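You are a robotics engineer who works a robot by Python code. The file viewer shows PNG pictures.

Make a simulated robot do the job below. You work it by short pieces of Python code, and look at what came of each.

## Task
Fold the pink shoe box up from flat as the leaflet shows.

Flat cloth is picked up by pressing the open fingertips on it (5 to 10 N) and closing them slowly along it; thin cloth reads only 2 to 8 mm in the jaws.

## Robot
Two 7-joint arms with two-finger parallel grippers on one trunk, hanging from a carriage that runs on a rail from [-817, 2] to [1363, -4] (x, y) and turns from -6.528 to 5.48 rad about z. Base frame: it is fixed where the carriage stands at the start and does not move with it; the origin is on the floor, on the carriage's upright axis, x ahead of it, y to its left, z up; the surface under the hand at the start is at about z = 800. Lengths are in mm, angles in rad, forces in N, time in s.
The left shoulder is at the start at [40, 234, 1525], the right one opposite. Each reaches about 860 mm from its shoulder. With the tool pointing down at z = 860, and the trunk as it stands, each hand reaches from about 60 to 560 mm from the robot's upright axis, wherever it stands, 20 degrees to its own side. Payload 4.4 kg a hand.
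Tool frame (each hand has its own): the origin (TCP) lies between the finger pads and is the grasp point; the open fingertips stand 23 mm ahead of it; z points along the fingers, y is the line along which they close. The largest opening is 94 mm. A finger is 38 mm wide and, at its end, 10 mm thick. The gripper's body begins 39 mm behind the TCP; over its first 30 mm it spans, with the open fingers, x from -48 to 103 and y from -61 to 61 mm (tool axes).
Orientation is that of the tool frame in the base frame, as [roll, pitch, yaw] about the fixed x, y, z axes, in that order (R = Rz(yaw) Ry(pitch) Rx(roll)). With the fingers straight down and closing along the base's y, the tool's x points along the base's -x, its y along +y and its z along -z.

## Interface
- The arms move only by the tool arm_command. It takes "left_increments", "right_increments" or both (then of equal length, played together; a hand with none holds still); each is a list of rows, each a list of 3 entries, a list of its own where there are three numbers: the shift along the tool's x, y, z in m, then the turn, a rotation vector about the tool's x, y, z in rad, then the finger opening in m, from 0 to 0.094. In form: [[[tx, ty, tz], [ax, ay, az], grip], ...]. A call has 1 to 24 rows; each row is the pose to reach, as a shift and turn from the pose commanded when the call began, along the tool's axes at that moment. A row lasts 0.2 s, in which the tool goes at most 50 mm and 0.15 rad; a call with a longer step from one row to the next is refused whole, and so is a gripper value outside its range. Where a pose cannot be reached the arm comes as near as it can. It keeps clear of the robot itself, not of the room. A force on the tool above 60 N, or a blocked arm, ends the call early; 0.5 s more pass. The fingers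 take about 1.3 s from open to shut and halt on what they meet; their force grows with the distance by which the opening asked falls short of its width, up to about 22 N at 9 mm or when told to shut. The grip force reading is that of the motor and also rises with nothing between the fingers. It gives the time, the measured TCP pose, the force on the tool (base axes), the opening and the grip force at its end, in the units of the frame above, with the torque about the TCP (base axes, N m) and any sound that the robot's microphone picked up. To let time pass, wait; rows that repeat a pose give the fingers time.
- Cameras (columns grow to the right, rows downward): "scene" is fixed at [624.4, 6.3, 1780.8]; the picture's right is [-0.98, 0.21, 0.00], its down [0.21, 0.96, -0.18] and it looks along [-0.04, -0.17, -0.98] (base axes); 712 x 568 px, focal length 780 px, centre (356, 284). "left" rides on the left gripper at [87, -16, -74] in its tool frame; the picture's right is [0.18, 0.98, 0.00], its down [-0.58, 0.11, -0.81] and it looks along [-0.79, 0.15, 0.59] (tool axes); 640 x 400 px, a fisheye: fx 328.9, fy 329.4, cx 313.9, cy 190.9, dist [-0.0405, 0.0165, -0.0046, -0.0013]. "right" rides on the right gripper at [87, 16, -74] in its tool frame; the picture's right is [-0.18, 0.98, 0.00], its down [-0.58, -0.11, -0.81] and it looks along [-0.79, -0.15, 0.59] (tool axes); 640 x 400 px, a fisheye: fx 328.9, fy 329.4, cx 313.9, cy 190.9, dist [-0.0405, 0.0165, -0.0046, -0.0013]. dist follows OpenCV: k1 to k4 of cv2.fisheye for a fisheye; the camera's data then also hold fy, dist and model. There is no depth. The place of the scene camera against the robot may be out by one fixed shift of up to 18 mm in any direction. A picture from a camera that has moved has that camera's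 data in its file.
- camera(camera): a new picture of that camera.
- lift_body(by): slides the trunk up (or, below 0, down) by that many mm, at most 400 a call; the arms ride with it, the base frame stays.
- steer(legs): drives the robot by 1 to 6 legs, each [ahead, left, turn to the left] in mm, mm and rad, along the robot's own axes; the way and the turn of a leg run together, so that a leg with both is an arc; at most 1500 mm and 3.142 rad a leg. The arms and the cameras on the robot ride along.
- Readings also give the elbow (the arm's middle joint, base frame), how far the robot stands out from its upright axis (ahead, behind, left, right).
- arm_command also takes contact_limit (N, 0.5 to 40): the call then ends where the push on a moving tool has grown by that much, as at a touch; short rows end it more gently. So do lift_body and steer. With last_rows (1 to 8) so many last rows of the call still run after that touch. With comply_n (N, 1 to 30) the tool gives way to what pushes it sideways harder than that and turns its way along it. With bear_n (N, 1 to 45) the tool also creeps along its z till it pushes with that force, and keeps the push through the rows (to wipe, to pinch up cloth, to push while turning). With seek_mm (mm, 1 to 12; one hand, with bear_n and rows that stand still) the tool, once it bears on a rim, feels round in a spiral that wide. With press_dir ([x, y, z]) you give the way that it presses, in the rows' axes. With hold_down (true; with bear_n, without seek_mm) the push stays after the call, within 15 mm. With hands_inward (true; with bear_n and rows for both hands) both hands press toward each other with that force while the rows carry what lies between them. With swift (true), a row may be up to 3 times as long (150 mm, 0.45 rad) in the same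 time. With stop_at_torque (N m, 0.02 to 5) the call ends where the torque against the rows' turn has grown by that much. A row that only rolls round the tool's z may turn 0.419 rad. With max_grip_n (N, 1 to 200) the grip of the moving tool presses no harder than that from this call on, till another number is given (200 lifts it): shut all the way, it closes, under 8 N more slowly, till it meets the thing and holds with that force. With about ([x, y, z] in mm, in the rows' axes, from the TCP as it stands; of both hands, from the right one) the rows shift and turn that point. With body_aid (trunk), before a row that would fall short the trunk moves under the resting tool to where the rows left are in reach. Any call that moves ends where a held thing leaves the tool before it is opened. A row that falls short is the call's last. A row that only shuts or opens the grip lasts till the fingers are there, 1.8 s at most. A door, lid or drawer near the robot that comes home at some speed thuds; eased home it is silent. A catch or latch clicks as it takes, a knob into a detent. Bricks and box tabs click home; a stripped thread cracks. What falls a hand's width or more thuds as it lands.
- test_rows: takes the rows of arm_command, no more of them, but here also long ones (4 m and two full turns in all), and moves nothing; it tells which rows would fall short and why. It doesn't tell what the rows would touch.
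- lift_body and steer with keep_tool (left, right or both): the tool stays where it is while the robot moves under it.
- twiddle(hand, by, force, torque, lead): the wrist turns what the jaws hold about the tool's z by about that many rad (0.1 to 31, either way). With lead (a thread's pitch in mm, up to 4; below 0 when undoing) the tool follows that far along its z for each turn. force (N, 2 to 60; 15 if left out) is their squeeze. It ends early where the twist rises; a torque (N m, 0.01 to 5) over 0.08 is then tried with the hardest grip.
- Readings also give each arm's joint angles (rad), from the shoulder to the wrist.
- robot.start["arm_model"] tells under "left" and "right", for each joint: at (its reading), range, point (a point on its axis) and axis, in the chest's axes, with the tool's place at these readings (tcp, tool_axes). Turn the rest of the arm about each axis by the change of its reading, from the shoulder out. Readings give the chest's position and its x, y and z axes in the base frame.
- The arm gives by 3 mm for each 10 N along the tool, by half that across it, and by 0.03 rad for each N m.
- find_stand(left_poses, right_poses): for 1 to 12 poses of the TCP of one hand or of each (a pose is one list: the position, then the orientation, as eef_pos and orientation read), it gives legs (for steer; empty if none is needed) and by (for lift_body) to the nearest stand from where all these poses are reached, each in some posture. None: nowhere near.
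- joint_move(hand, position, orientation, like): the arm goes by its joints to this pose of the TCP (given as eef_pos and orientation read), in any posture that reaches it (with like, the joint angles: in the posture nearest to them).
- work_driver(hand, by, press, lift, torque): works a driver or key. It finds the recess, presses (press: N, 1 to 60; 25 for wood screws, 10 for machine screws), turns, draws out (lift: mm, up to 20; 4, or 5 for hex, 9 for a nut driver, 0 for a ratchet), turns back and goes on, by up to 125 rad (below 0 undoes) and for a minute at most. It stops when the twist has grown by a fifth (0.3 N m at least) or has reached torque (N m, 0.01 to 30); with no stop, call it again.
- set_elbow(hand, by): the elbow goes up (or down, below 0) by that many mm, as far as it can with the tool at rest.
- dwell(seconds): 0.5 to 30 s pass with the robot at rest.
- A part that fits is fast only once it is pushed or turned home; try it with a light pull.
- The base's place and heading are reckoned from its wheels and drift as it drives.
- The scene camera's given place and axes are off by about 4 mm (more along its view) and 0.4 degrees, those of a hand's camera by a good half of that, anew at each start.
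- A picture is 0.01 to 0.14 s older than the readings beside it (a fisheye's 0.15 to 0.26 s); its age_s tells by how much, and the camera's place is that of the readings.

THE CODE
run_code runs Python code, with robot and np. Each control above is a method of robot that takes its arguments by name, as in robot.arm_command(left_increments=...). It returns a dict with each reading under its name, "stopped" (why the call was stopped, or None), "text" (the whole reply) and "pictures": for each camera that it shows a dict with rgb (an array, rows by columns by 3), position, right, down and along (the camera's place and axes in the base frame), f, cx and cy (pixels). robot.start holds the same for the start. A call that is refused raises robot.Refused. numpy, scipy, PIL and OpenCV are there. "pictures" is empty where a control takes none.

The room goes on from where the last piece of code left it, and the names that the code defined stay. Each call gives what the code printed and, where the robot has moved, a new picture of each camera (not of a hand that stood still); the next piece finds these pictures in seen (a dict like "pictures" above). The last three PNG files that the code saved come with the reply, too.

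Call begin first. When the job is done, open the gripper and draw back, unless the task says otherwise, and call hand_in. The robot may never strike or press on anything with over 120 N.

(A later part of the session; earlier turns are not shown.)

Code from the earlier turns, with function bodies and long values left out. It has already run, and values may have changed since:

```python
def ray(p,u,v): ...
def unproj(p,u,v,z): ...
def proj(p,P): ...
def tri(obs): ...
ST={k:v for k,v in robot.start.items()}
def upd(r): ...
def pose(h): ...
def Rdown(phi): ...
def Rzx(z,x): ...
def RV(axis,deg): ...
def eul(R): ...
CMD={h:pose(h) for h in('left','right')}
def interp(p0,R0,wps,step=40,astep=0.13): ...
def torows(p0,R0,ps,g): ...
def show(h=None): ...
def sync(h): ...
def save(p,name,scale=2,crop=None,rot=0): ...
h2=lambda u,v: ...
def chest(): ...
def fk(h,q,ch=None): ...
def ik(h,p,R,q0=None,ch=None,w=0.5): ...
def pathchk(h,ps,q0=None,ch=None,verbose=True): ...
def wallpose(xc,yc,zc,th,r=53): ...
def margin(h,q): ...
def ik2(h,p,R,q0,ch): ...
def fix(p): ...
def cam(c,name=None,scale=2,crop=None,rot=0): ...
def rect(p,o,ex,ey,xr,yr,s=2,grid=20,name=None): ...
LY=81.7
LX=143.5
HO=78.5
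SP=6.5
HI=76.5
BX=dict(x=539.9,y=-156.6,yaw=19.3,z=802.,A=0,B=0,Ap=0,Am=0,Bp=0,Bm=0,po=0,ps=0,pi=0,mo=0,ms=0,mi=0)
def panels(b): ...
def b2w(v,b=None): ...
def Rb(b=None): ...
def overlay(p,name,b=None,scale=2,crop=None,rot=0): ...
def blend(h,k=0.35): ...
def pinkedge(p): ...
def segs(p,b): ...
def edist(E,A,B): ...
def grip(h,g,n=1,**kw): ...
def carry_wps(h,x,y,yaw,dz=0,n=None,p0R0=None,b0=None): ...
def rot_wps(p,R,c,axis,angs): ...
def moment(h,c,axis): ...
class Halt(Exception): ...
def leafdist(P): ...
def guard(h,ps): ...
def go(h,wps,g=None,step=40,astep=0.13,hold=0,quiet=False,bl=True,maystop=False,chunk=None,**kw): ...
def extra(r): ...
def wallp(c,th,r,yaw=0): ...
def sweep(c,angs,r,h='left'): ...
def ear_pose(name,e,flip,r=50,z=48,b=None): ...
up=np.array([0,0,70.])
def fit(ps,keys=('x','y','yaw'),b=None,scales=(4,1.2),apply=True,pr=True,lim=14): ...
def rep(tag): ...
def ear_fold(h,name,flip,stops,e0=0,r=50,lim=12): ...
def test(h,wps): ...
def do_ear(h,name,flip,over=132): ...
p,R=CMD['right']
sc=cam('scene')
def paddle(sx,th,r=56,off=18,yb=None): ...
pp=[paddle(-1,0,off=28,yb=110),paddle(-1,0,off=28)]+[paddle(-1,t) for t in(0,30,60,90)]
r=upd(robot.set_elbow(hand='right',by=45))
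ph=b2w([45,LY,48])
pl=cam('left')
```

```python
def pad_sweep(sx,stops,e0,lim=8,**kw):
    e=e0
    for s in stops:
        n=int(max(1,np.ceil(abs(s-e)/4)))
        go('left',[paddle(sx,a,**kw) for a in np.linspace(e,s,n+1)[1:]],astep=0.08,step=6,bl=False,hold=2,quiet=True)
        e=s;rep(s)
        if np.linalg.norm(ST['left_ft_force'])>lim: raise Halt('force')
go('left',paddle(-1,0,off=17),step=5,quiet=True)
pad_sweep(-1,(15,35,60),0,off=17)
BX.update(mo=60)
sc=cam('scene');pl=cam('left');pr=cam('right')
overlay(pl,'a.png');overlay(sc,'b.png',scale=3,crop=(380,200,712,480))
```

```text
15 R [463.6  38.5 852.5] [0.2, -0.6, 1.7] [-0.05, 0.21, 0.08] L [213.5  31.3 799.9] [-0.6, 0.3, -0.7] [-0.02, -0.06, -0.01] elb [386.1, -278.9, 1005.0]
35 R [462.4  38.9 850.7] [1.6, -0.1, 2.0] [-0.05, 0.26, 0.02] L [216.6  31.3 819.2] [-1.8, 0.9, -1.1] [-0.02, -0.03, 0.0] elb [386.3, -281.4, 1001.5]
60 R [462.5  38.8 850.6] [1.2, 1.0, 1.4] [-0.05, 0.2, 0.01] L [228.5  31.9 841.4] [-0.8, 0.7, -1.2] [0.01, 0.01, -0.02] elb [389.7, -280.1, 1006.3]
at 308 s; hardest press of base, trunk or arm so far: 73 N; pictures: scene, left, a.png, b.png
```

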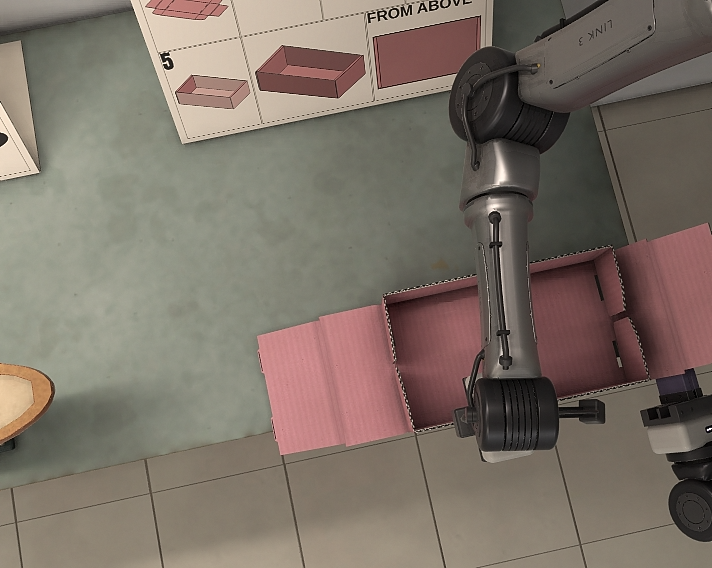

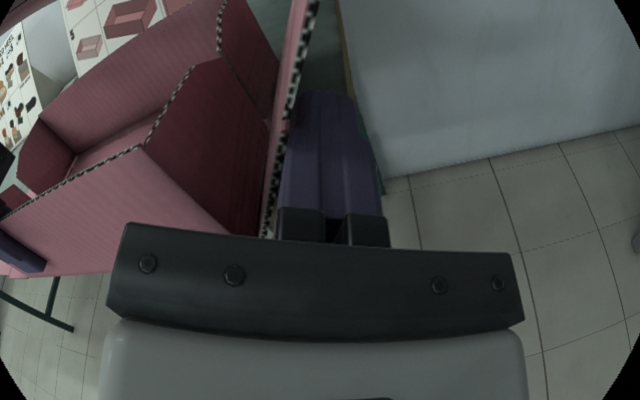

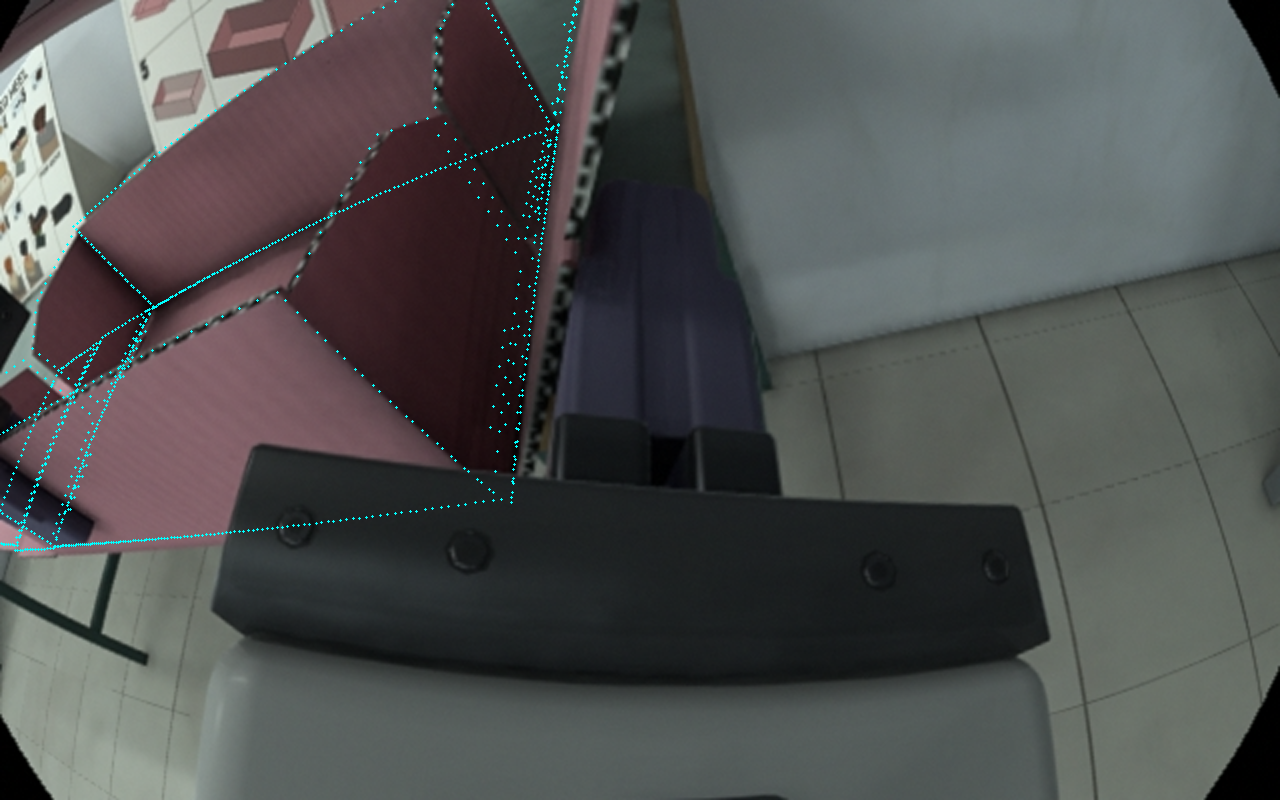

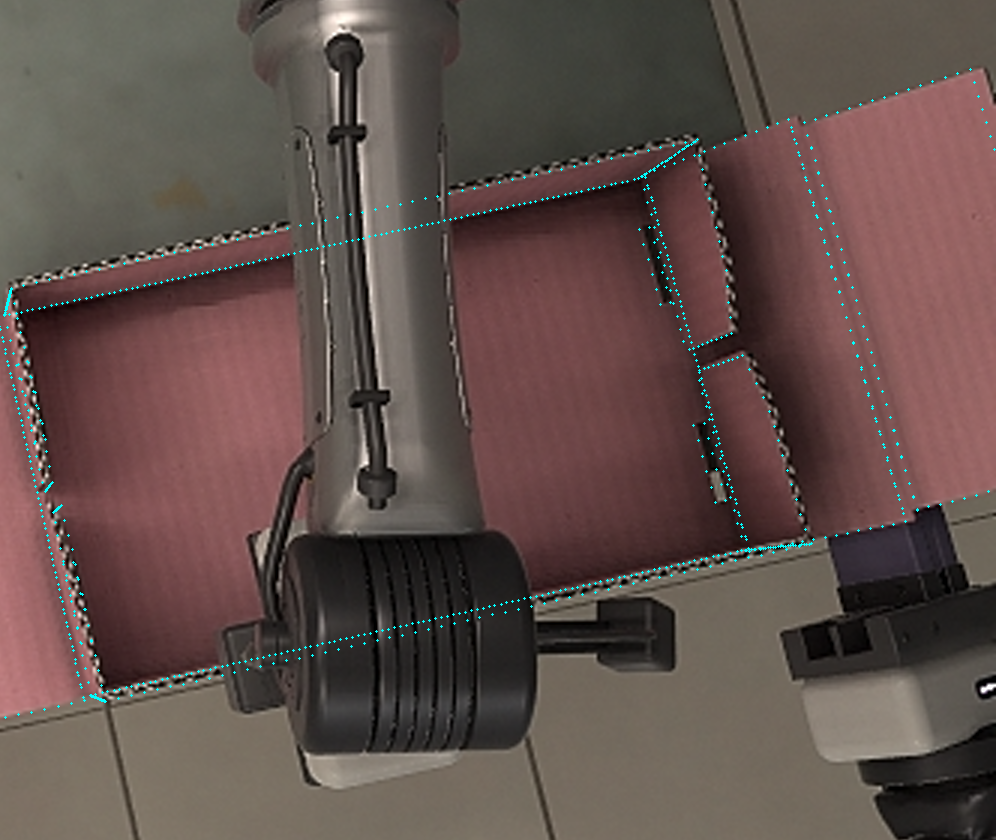

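```python
pad_sweep(-1,(80,90),60,off=17)
for off in(15,13.5,12):
    go('left',paddle(-1,90,off=off),bl=False,hold=4,quiet=True);rep(off)
    if abs(ST['left_ft_force'][0])>4.5: break
BX.update(mo=90)
sc=cam('scene');pl=cam('left');overlay(pl,'a.png');overlay(sc,'b.png',scale=3,crop=(380,200,712,480))
go('left',paddle(-1,90,off=17),bl=False,quiet=True)
pad_sweep(-1,(40,),90,off=19)
BX.update(mo=58)
pl=cam('left');pr=cam('right');b=fit([pl,cam('scene')],keys=('mo','ms'),apply=False);overlay(pl,'c.png',b=b)
```

```text
80 R [462.5  38.7 850.4] [1.4, 0.4, 1.0] [-0.04, 0.16, 0.04] L [245.2  31.5 852.9] [-1.2, 0.5, -1.0] [-0.02, -0.01, -0.03] elb [388.0, -282.7, 1003.9]
90 R [462.3  38.7 850.2] [0.9, -0.5, 0.5] [-0.05, 0.06, -0.01] L [255.4  31.6 857.8] [-0.5, 0.6, 0.0] [0.0, -0.06, 0.01] elb [385.3, -281.4, 1002.9]
15 R [463.1  37.1 851.5] [2.7, 0.4, 1.0] [-0.04, 0.06, -0.05] L [258.2  32.9 857.7] [-2.7, -0.2, -1.0] [-0.01, 0.07, 0.02] elb [385.3, -281.4, 1002.9]
13.5 R [463.2  37.  851.5] [4.1, -0.3, 0.5] [-0.02, -0.01, 0.01] L [258.6  32.5 857.4] [-3.4, 0.8, -1.2] [-0.02, 0.03, -0.02] elb [385.3, -281.4, 1002.9]
12 R [463.4  37.  851.3] [4.7, -1.1, 0.0] [-0.02, 0.0, 0.04] L [258.2  31.6 856.5] [-4.6, 1.0, 2.2] [-0.04, 0.03, 0.06] elb [385.3, -281.4, 1002.9]
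40 R [462.6  37.1 851.4] [0.7, -0.7, 0.1] [-0.04, 0.03, 0.02] L [218.1  32.9 823.1] [0.5, 0.0, 0.1] [0.02, 0.02, 0.03] elb [385.3, -281.4, 1002.9]
{'mo': 62.5, 'ms': 0.7} inl 1183 / 1698
at 317 s; hardest press of base, trunk or arm so far: 73 N; pictures: scene, left, a.png, b.png, c.png
```

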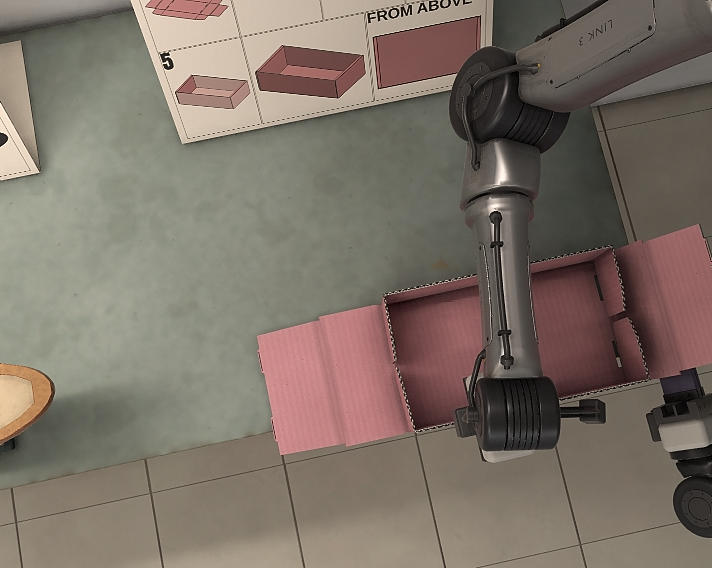

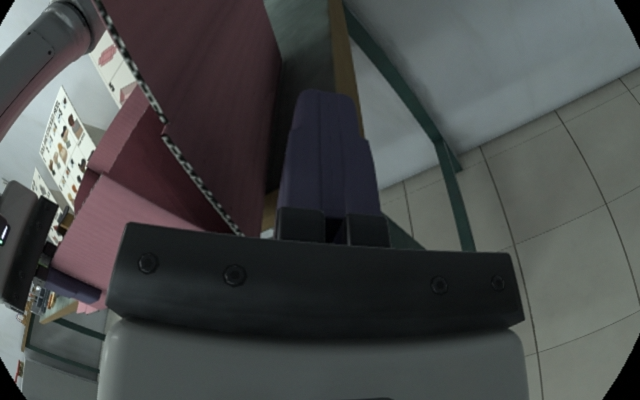

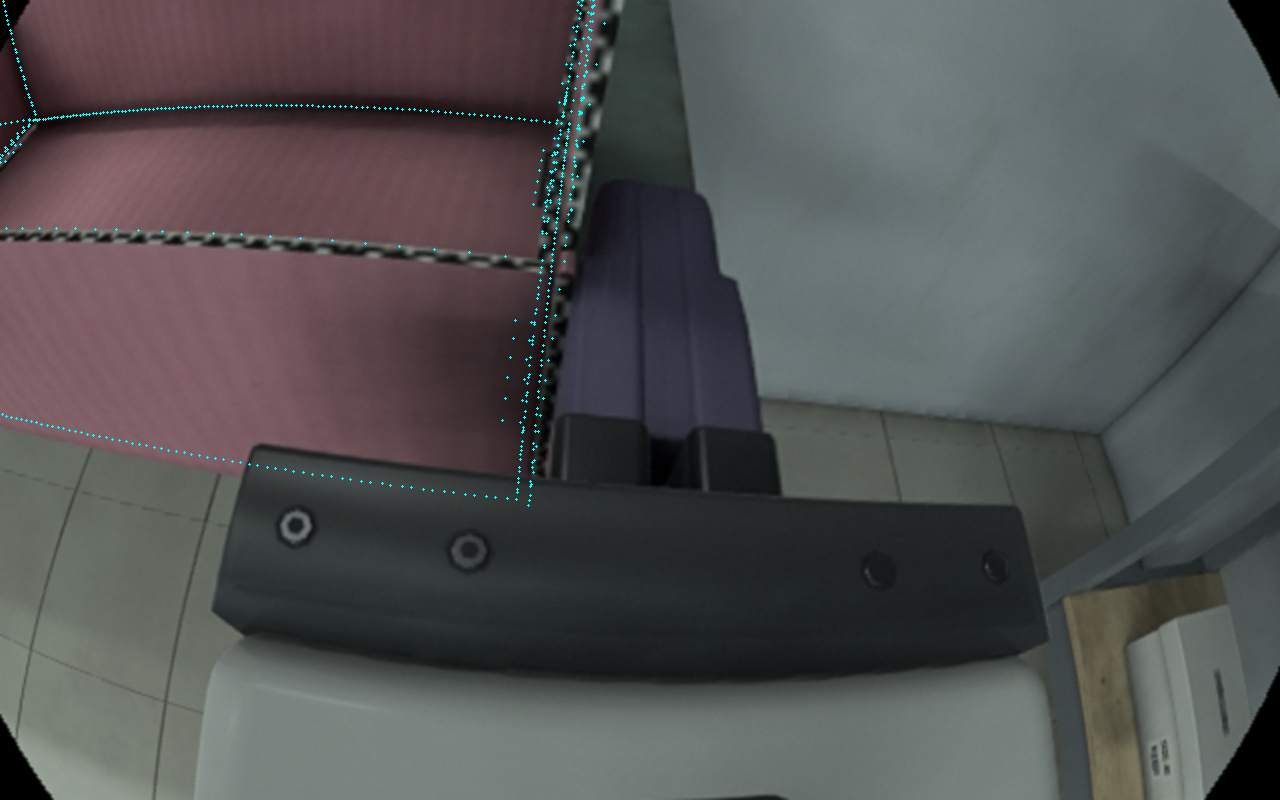

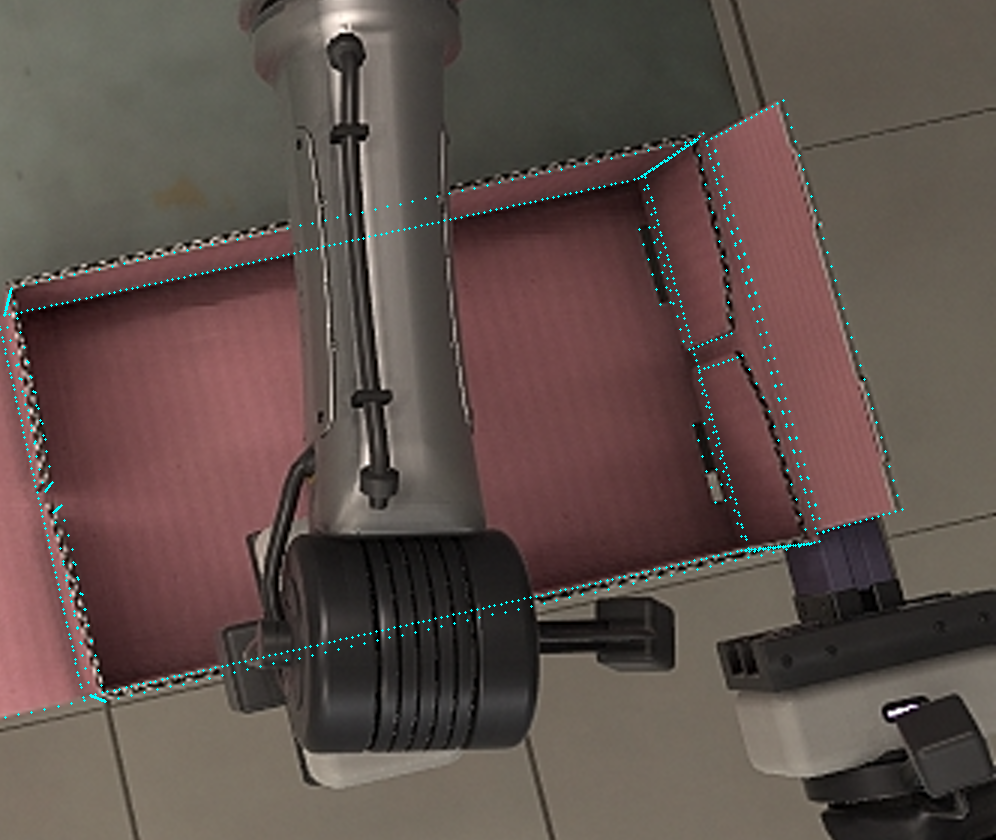

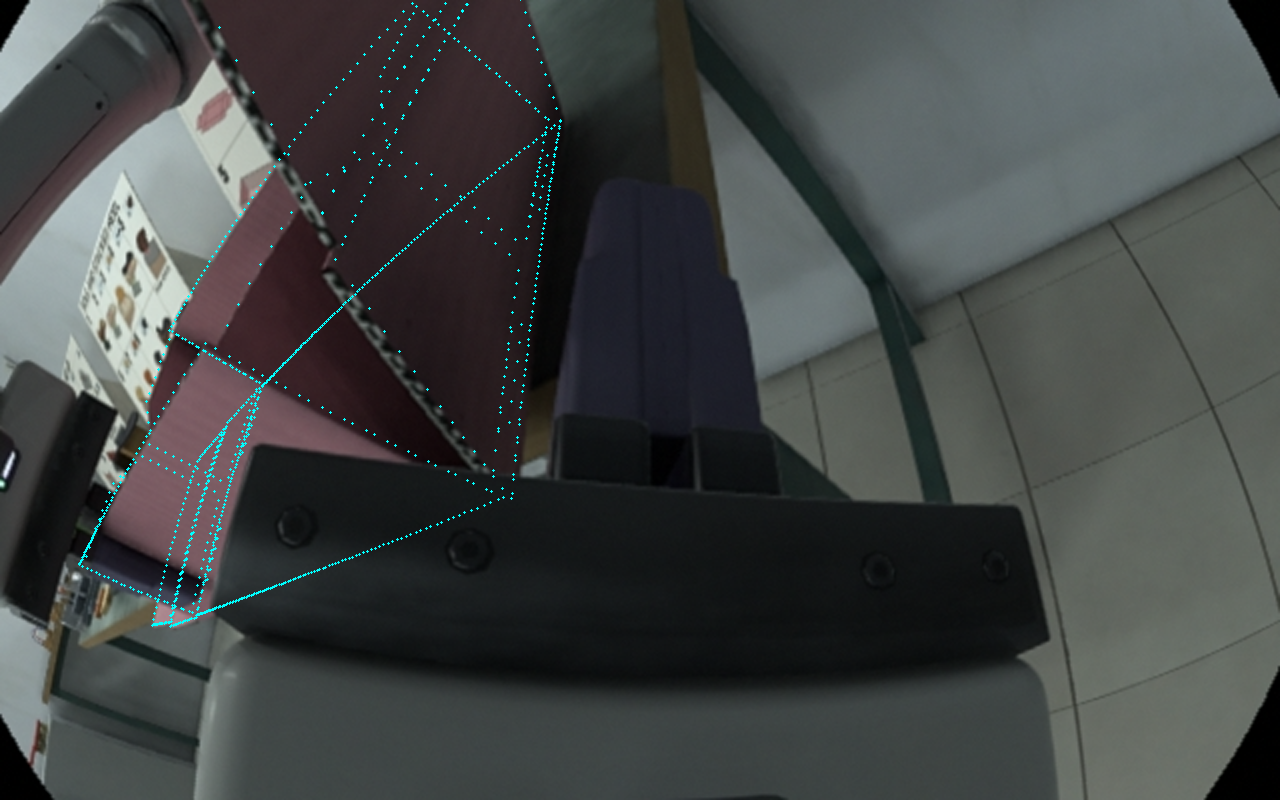

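```python
BX.update(mo=63)
go('left',[paddle(-1,40,off=19,yb=120),paddle(-1,0,off=28,yb=135)],step=25,quiet=True)
grip('right',24,2)
ph=b2w([-10,LY,48])
go('right',(ph,Rdown(180+BX['yaw'])),step=15,hold=2)
grip('right',0,3)
fit(cam('scene'))
pp=[paddle(1,0,off=28,yb=110),paddle(1,0,off=28)]+[paddle(1,t) for t in(0,30,60,90)]
test('left',pp);o=pathchk('left',pp)
```

```text
grip right 23.3 0.1 F [-0.4, 0.4, -0.1] T [0.02, -0.01, -0.04]  
right p [404.7  39.3 852.2] z [-0.0, 0.0, -1.0] x [-1.0, -0.0, 0.0] F [0.8, -0.5, 0.8] T [-0.01, 0.0, 0.01] w 23.3 gf 0.1 q [0.421, 0.218, -1.419, 1.888, 0.456, -1.719, 1.478] elb [362.3, -281.8, 993.1]
grip right 2.4 22.1 F [-0.4, 1.0, 0.3] T [0.0, 0.01, 0.01]  
{'x': 415.1, 'y': -43.5, 'yaw': 0.2} inl 776 / 882
every row is in reach
[615. 110. 774.] [0.43, 0.22, -0.66, 0.56, 2.25, -1.43, -0.7] err 0.0 elb [ 383.  297. 1003.]
[615.  32. 774.] [0.43, 0.11, -0.69, 0.56, 2.23, -1.32, -0.7] err 0.0 elb [386. 255. 999.]
[615.  32. 784.] [0.4, 0.14, -0.69, 0.67, 2.22, -1.29, -0.65] err 0.0 elb [376. 267. 995.]
[616.  32. 814.] [0.34, 0.19, -0.64, 0.89, 2.15, -1.23, -1.03] err 0.0 elb [355. 287. 987.]
[602.  32. 841.] [0.26, 0.23, -0.58, 1.11, 2.07, -1.19, -1.42] err 0.0 elb [326. 302. 979.]
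[577.  32. 858.] [0.16, 0.25, -0.52, 1.28, 1.99, -1.16, -1.86] err 0.0 elb [293. 311. 971.]
at 324 s; hardest press of base, trunk or arm so far: 73 N; pictures: scene, right, left
```

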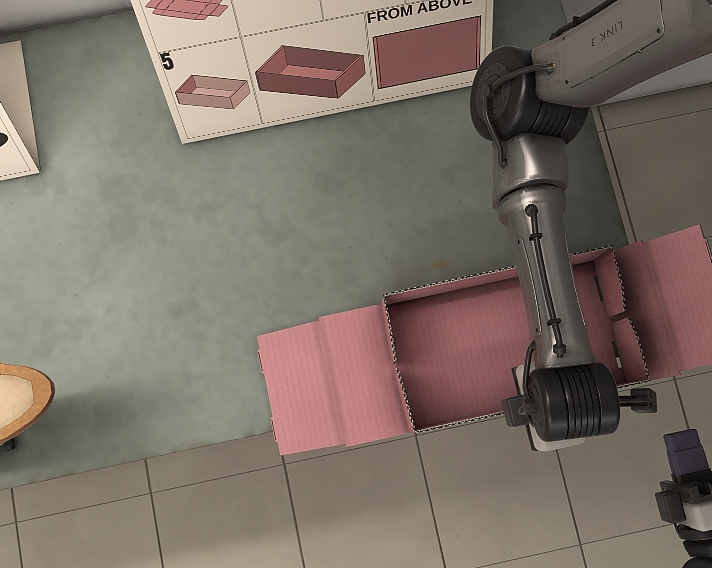

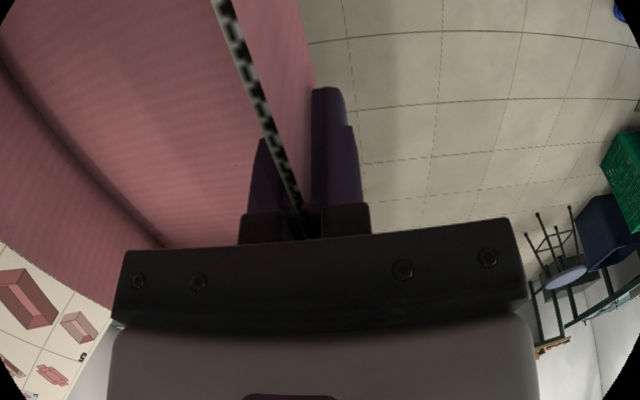

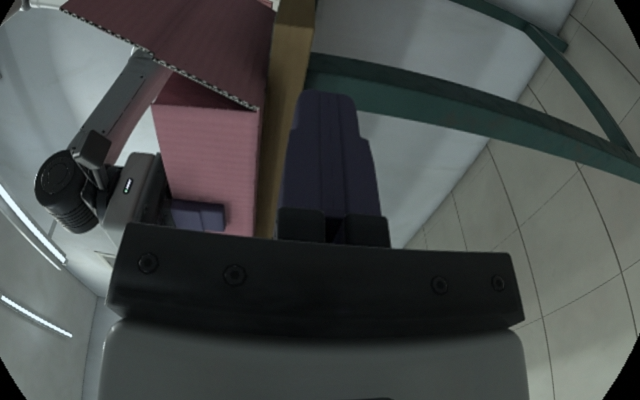

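```python
go('left',[paddle(1,0,off=28,yb=135),paddle(1,0,off=28,yb=70)],step=30,hold=2)
go('left',paddle(1,0,off=28),step=8,contact_limit=4)
go('left',paddle(1,0,off=17),step=5,quiet=True)
pad_sweep(1,(15,35,60,80,90),0,off=17)
for off in(15,13.5,12):
    go('left',paddle(1,90,off=off),bl=False,hold=4,quiet=True);rep(off)
    if abs(ST['left_ft_force'][0])>4.0: break
BX.update(po=90)
sc=cam('scene');pl=cam('left');overlay(pl,'a.png');overlay(sc,'b.png',scale=3,crop=(300,200,712,480))
go('left',paddle(1,90,off=17),bl=False,quiet=True)
pad_sweep(1,(40,),90,off=19)
go('left',paddle(1,40,off=19,yb=130),step=25,quiet=True)
BX.update(po=62)
pl=cam('left');sc=cam('scene');fit([pl,sc],keys=('po','ps'));overlay(pl,'c.png')
```

```text
left p [614.7  69.7 774.6] z [-0.0, -1.0, -0.0] x [-1.0, 0.0, -0.0] F [-1.0, -0.5, 0.1] T [0.02, 0.01, 0.02] w 0.0 gf 15.7 q [0.433, 0.166, -0.691, 0.569, 2.253, -1.37, -0.703] elb [384.1, 275.0, 999.6]
left p [613.6  31.6 774.6] z [-0.0, -1.0, -0.0] x [-1.0, 0.0, -0.0] F [-0.2, 1.1, -0.4] T [-0.03, 0.0, 0.03] w 0.0 gf 15.0 q [0.433, 0.11, -0.688, 0.562, 2.229, -1.325, -0.703] elb [384.8, 253.5, 999.8]
15 R [404.9  36.6 852.4] [-0.2, -0.5, 2.5] [-0.06, -0.15, 0.01] L [618.2  31.8 798.8] [0.5, -0.2, -1.8] [-0.04, 0.03, -0.04] elb [362.3, -281.8, 993.1]
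35 R [404.4  38.9 851.2] [-1.5, 1.0, 1.9] [-0.03, -0.12, 0.06] L [616.7  33.2 819.3] [1.4, -0.3, -2.6] [0.0, 0.02, -0.02] elb [360.2, -285.7, 993.2]
60 R [404.6  38.6 850.9] [-1.8, 0.3, 0.4] [-0.02, -0.02, 0.04] L [602.4  32.9 842.3] [2.2, 0.5, -0.6] [0.0, 0.03, -0.02] elb [362.3, -283.0, 993.7]
80 R [404.7  38.7 850.8] [-1.0, 1.0, 0.5] [-0.01, 0.0, 0.09] L [585.6  33.6 854.8] [0.3, -0.3, -1.0] [0.0, 0.02, -0.01] elb [362.3, -283.0, 993.7]
90 R [404.7  38.4 850.8] [-1.4, -0.5, -0.6] [-0.05, -0.01, -0.04] L [576.7  31.8 857.7] [1.2, 0.6, 0.6] [0.01, 0.01, 0.02] elb [362.3, -283.0, 993.7]
15 R [404.8  38.5 850.8] [-1.8, 0.3, 0.0] [-0.05, -0.13, 0.01] L [575.1  31.6 857.6] [2.3, -0.1, -0.1] [0.0, 0.04, -0.02] elb [362.3, -283.0, 993.7]
13.5 R [404.8  38.5 850.8] [-0.4, 0.5, 0.5] [0.0, 0.0, -0.03] L [572.1  30.4 857.4] [0.9, 0.0, 0.0] [-0.02, -0.01, -0.06] elb [362.3, -283.0, 993.7]
12 R [404.5  38.6 850.8] [-2.1, -0.2, 0.0] [-0.03, 0.14, -0.01] L [571.6  30.7 856.6] [2.5, -0.4, 0.7] [0.01, -0.03, -0.01] elb [362.3, -283.0, 993.7]
40 R [405.   38.4 851.1] [-0.7, -1.2, -0.1] [-0.06, -0.01, 0.01] L [613.9  34.8 823.2] [-0.3, 0.3, -0.4] [-0.02, 0.0, -0.02] elb [362.3, -283.0, 993.7]
{'po': 61.9, 'ps': -0.2} inl 927 / 1057
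at 346 s; hardest press of base, trunk or arm so far: 73 N; pictures: scene, left, a.png, b.png, c.png
```

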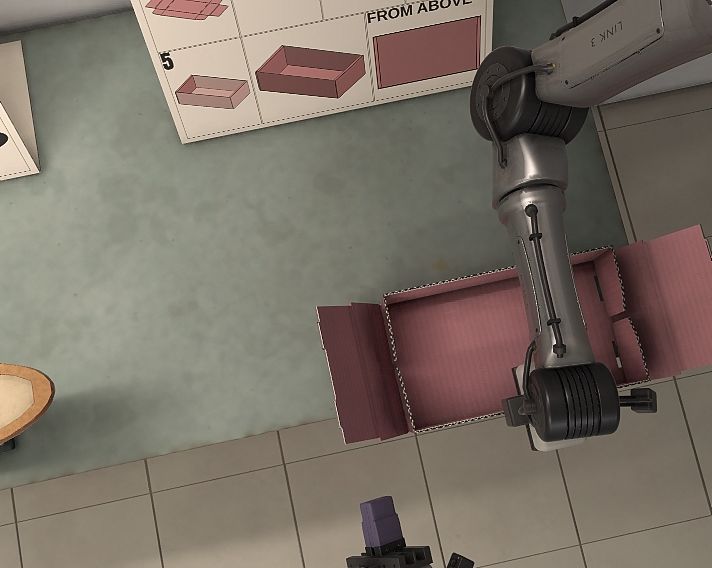

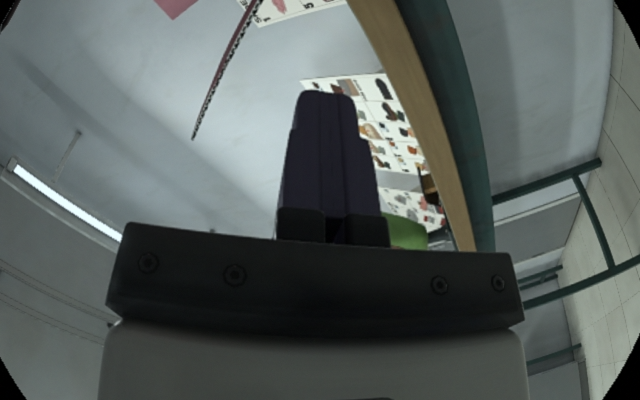

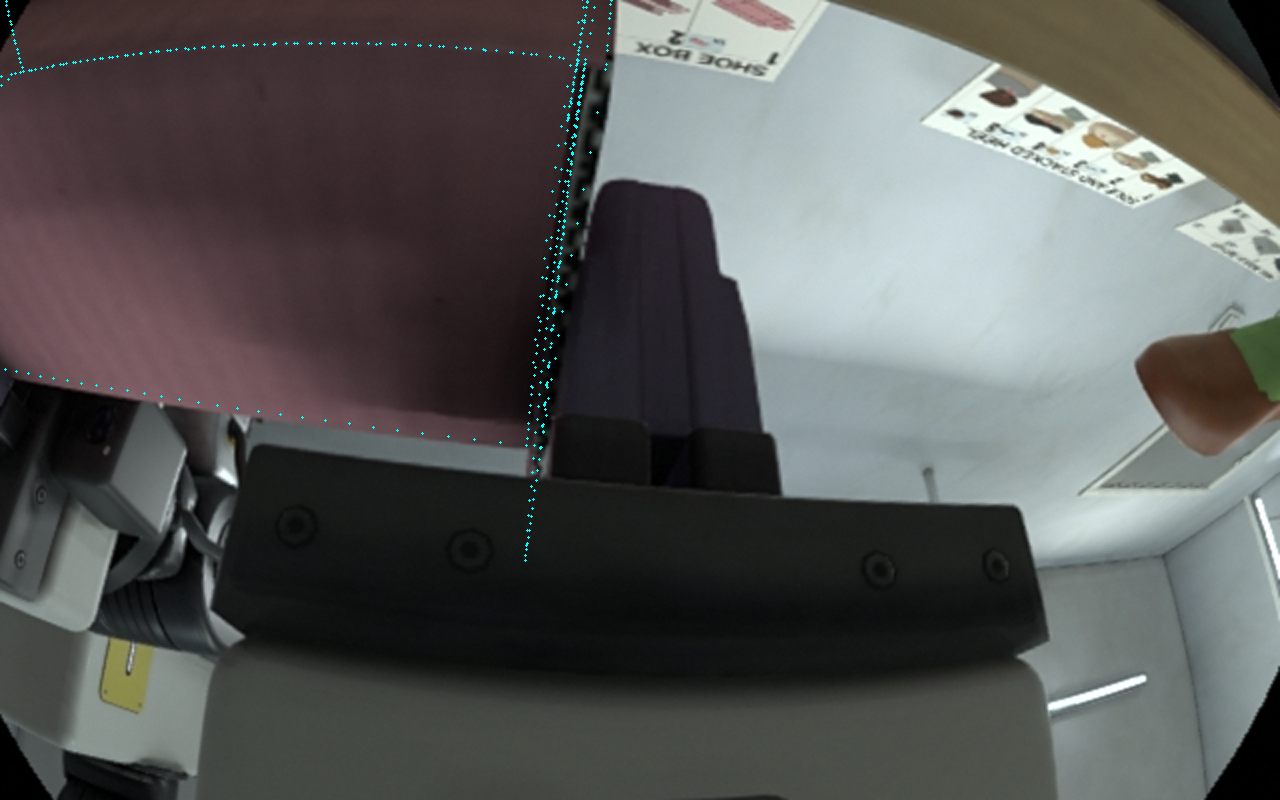

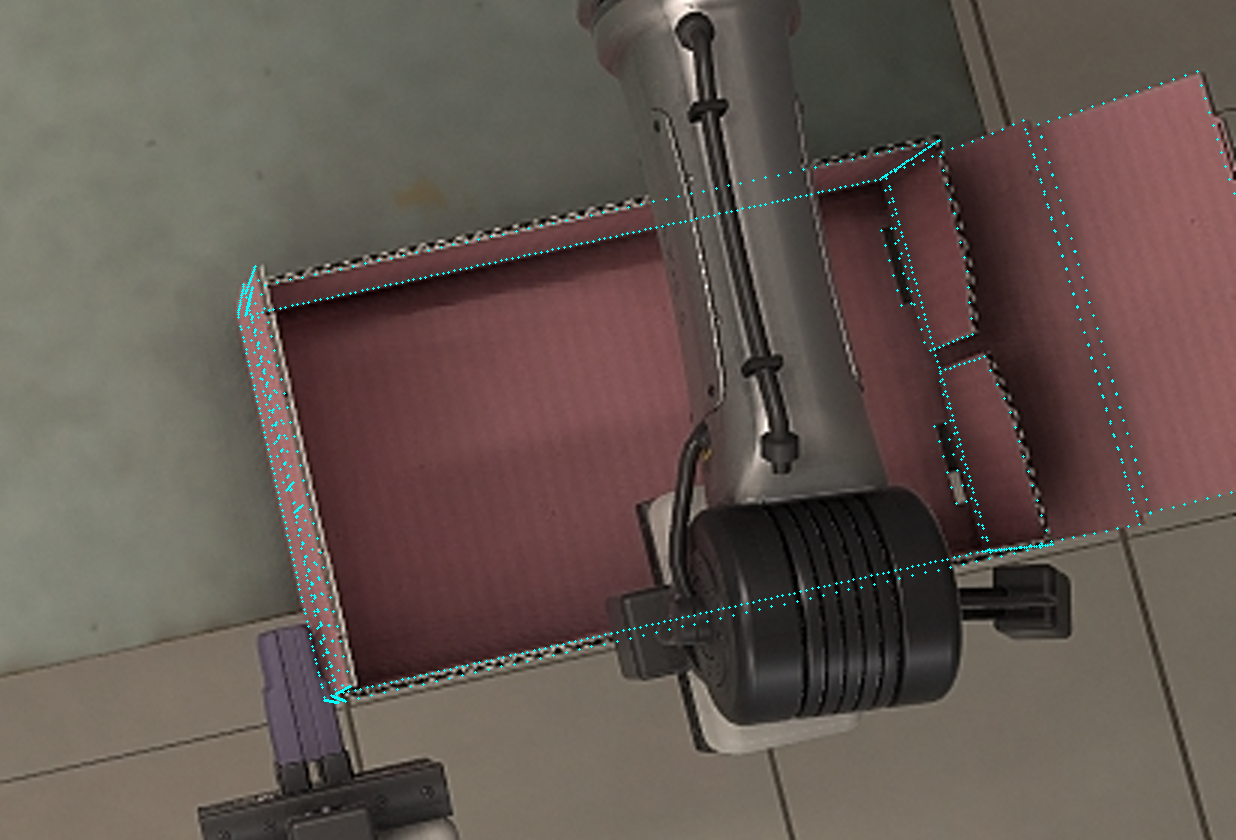

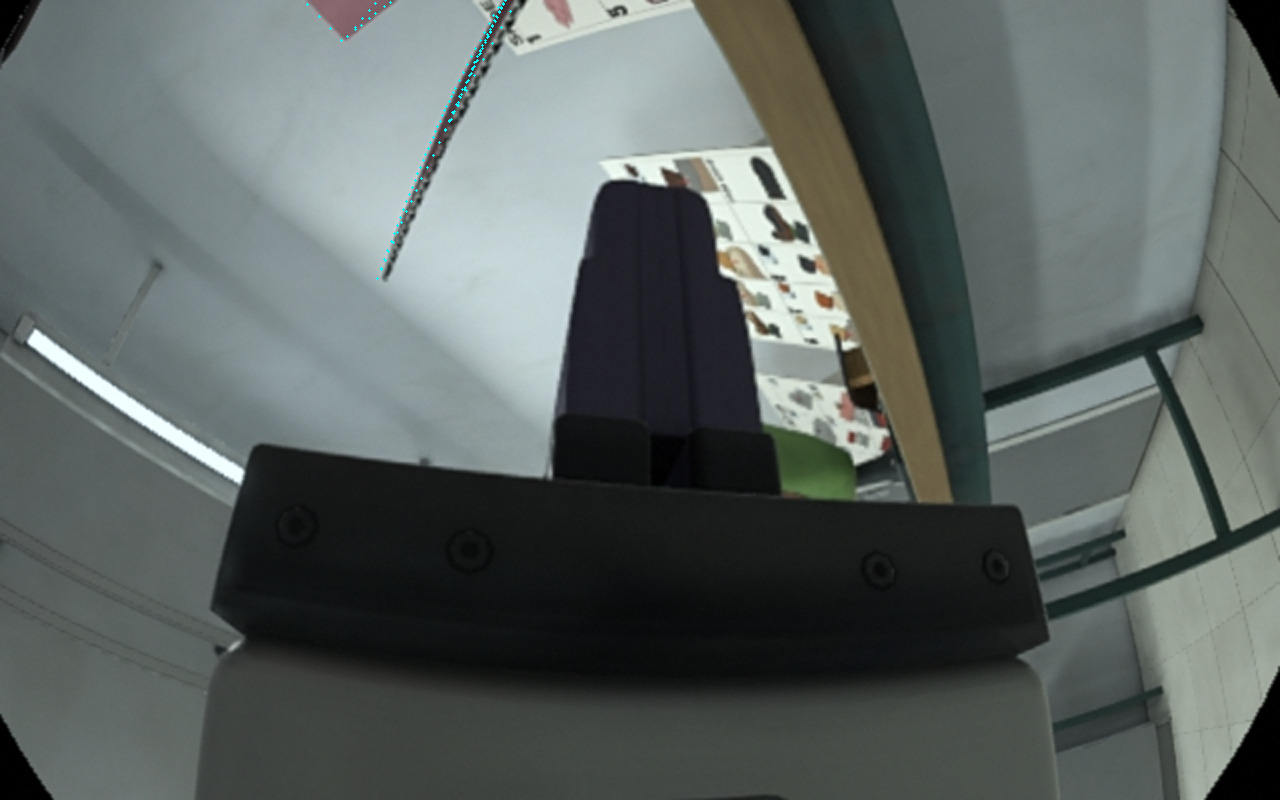

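```python
go('left',(np.array([520,190,900.]),Rzx([0,-.7,-.7],[-1,0,0])),g=40,step=30)
go('right',carry_wps('right',420,-105,0,dz=0.5),step=10,bl=False,hold=1)
BX.update(x=420,y=-105,yaw=0)
grip('right',40,2)
p,R=CMD['right']
go('right',(p+up,R),step=25,quiet=True)
r=upd(robot.lift_body(by=70));print(r['stopped'],extra(r));sync('left');sync('right');show()
sc=cam('scene');fit(sc,keys=('x','y','yaw','po','mo'));overlay(sc,'a.png',scale=3,crop=(280,150,712,450))
print(ST['chest position'])
```

```text
left p [520.3 189.3 902. ] z [0.01, -0.71, -0.71] x [-1.0, -0.01, -0.0] F [0.5, -1.1, 0.2] T [0.01, 0.02, 0.01] w 40.1 gf 0.1 q [0.309, 0.951, -0.941, 1.944, 1.475, -0.831, 0.527] elb [295.4, 524.3, 1107.7]
right p [410.3 -23.4 850.9] z [-0.0, 0.01, -1.0] x [-1.0, -0.0, 0.0] F [0.7, -0.5, 2.9] T [-0.03, 0.01, 0.01] w 2.4 gf 22.0 q [0.419, 0.382, -1.4, 2.005, 0.482, -1.681, 1.45] elb [356.9, -346.3, 1003.6]
grip right 40.4 0.0 F [0.0, -0.2, -0.4] T [-0.03, 0.05, 0.02]  
None 
left p [519.9 189.7 971.2] z [0.0, -0.71, -0.71] x [-1.0, -0.0, 0.0] F [0.1, 0.5, -0.2] T [0.03, -0.02, -0.05] w 40.1 gf 0.0 q [0.319, 0.953, -0.956, 1.937, 1.485, -0.824, 0.518] elb [298.7, 523.6, 1178.3]
right p [410.4 -25.  987.5] z [0.0, 0.0, -1.0] x [-1.0, 0.0, 0.0] F [0.9, 0.3, 0.2] T [-0.04, -0.01, 0.0] w 40.4 gf 0.1 q [0.471, 0.37, -1.351, 2.169, 0.567, -1.862, 1.511] elb [374.2, -343.7, 1080.8]
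{'x': 419.5, 'y': -104.5, 'yaw': 0.2, 'po': 61.6, 'mo': 62.5} inl 848 / 1078
[166.1, -0.6, 1399.2]
at 354 s; hardest press of base, trunk or arm so far: 73 N; pictures: scene, right, left, a.png
```

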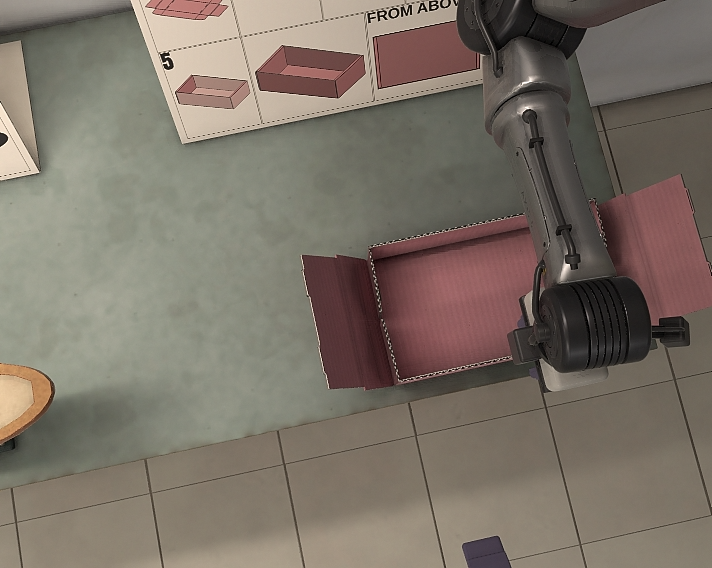

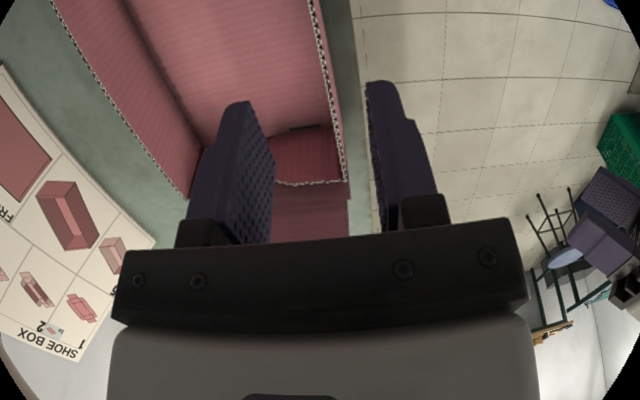

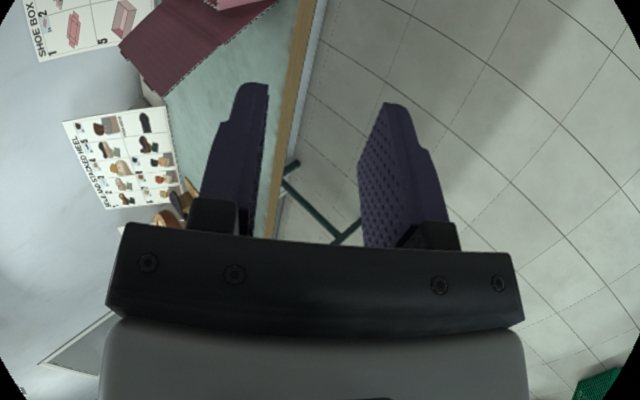

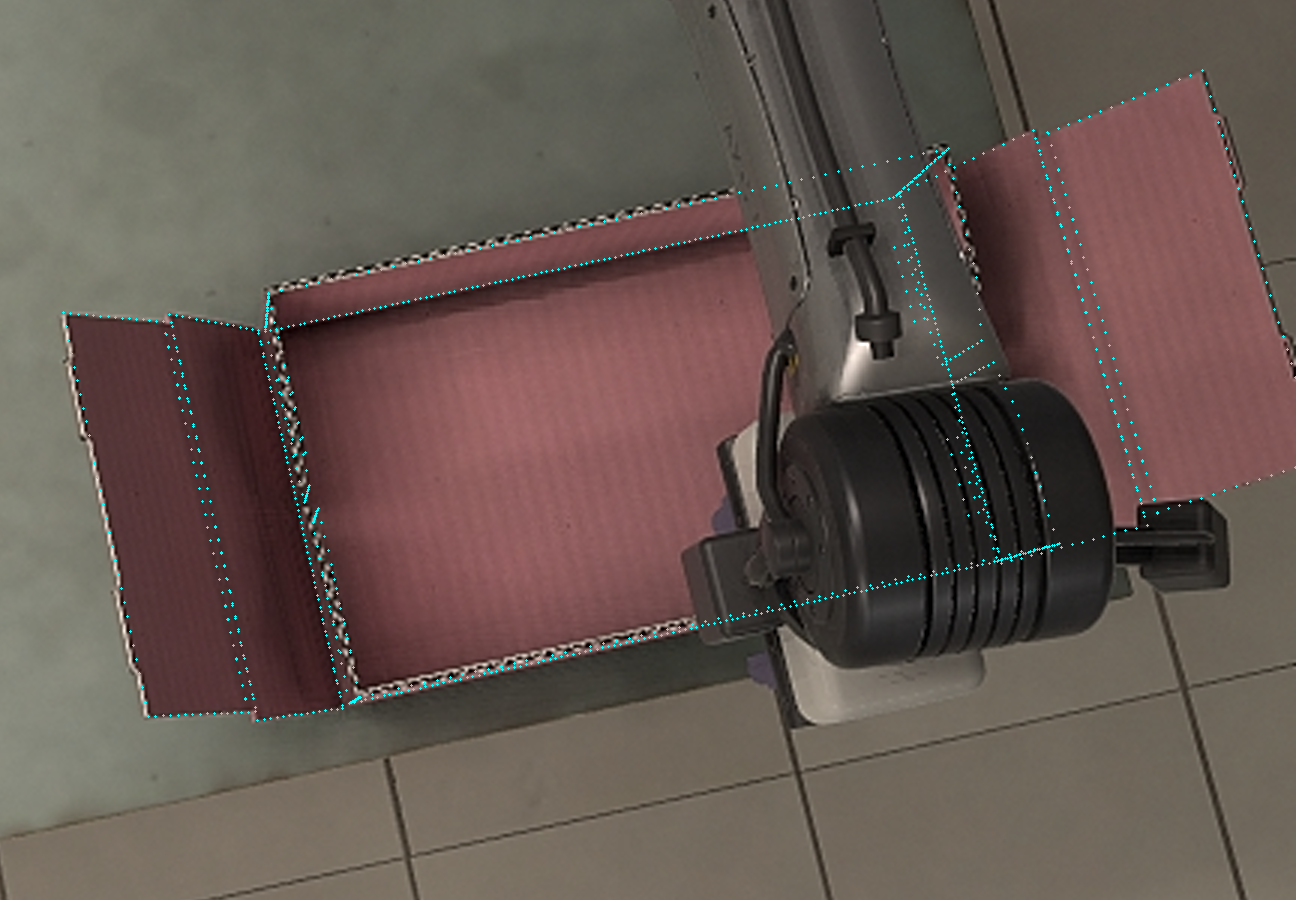

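```python
def flap2d(th,beta):
    # u inward, z up; th outer wall angle, beta total bend of the two top creases
    a=np.radians(th-90);h1=HO*np.array([np.sin(a),np.cos(a)])
    a2=a+np.radians(beta/2);h2_=h1+SP*np.array([np.sin(a2),np.cos(a2)])
    a3=a+np.radians(beta);d=np.array([np.sin(a3),np.cos(a3)]);n=np.array([-np.cos(a3),np.sin(a3)])
    return h2_,d,n,np.degrees(a3)
def lead(th,beta,dd=56):
    # returns u of the leading finger's pad and z of the tips
    h,d,n,a=flap2d(th,beta)
    if a<0:
        tip=h+d*HI+n*1.5;k=np.clip(-a/20,0,1)
        return tip[0]-11,tip[1]-((1-k)*(HI-dd)+k*14)
    c=h+d*dd+n*1.5
    if a<=90:
        rr=4.0  # rounded back corner
        cc=c+n*rr;return cc[0]-(10-rr),cc[1]-rr
    return c[0],max(c[1],23.5)
def uzpose(sx,upad,ztip,w):
    uT=upad-w/2
    return b2w([sx*(LX-uT),0,ztip+23]),Rdown(90+BX['yaw'])
th0=BX['po']
seq1=[(th0+(90-th0)*s,26*s) for s in np.linspace(0,1,9)]+[(90,b_) for b_ in range(32,91,6)]
for t_,b_ in seq1+[(90,b_) for b_ in range(96,181,6)]: print(round(t_),round(b_),np.round(lead(t_,b_),1))
u0,z0=lead(*seq1[0]);W0=84
st=uzpose(1,u0-12,z0,W0)
path=[(np.array([520,-104,1000.]),Rdown(140)),(np.r_[st[0][:2],1000],st[1]),st]
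test('right',path+[uzpose(1,*lead(*s),W0) for s in seq1[::3]]+[uzpose(1,8,23.5,10)])
go('right',path,g=W0,step=30,chunk=5,hold=2)
ph=b2w([-55,LY,48])
go('left',[(np.array([ph[0]+20,100,940.]),Rdown(180)),(ph+[0,0,75],Rdown(180+BX['yaw']))],step=30,hold=1)
go('left',(ph,Rdown(180+BX['yaw'])),step=20,hold=2)
grip('left',0,3)
sc=cam('scene');fit(sc);pr=cam('right');overlay(pr,'a.png',rot=180)
```

```text
62 0 [-89.3 127.3]
65 3 [-76.2 133.7]
69 6 [-62.6 137.2]
72 10 [-48.6 138.7]
76 13 [-34.3 138.9]
79 16 [-20.8 135.9]
83 20 [ -8.8 136.3]
86 23 [  3.2 135.5]
90 26 [ 15.1 133.6]
90 32 [ 20.8 131.2]
90 38 [ 26.3 128.2]
90 44 [ 31.4 124.6]
90 50 [ 36.1 120.6]
90 56 [ 40.4 116.1]
90 62 [ 44.2 111.2]
90 68 [ 47.5 106. ]
90 74 [ 50.2 100.4]
90 80 [52.4 94.6]
90 86 [53.9 88.6]
90 96 [60.7 78.5]
90 102 [60.1 72.4]
90 108 [59.  66.4]
90 114 [57.2 60.6]
90 120 [54.9 55. ]
90 126 [52.  49.7]
90 132 [48.6 44.8]
90 138 [44.7 40.2]
90 144 [40.3 36.1]
90 150 [35.6 32.4]
90 156 [30.5 29.3]
90 162 [25.2 26.7]
90 168 [19.6 24.7]
90 174 [13.8 23.5]
90 180 [ 8.  23.5]
every row is in reach
right p [ 703.9 -104.6  953.8] z [-0.0, -0.0, -1.0] x [-0.01, 1.0, -0.0] F [-0.1, 0.2, 0.7] T [0.0, 0.01, 0.0] w 83.8 gf 0.1 q [0.632, 0.229, -0.812, 1.337, 0.59, -1.656, 2.255] elb [441.7, -299.2, 1112.9]
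left p [363.8 -21.1 926. ] z [-0.0, -0.0, -1.0] x [-1.0, 0.0, 0.0] F [-0.4, -0.1, 0.3] T [0.01, 0.0, 0.0] w 40.1 gf 0.1 q [0.297, 0.258, -1.393, 2.0, 0.346, -1.782, 1.468] elb [319.9, 297.5, 1047.2]
left p [364.8 -23.2 850.2] z [-0.0, -0.0, -1.0] x [-1.0, 0.0, -0.0] F [-0.6, 0.2, 0.3] T [0.04, 0.0, -0.02] w 40.1 gf 0.1 q [0.264, 0.255, -1.424, 1.782, 0.298, -1.566, 1.424] elb [308.1, 300.2, 1040.9]
grip left 2.4 21.8 F [0.3, 0.1, 0.3] T [-0.02, 0.04, 0.01]  
{'x': 419.9, 'y': -105.1, 'yaw': 0.2} inl 907 / 1198
at 365 s; hardest press of base, trunk or arm so far: 73 N; pictures: scene, right, left, a.png
```

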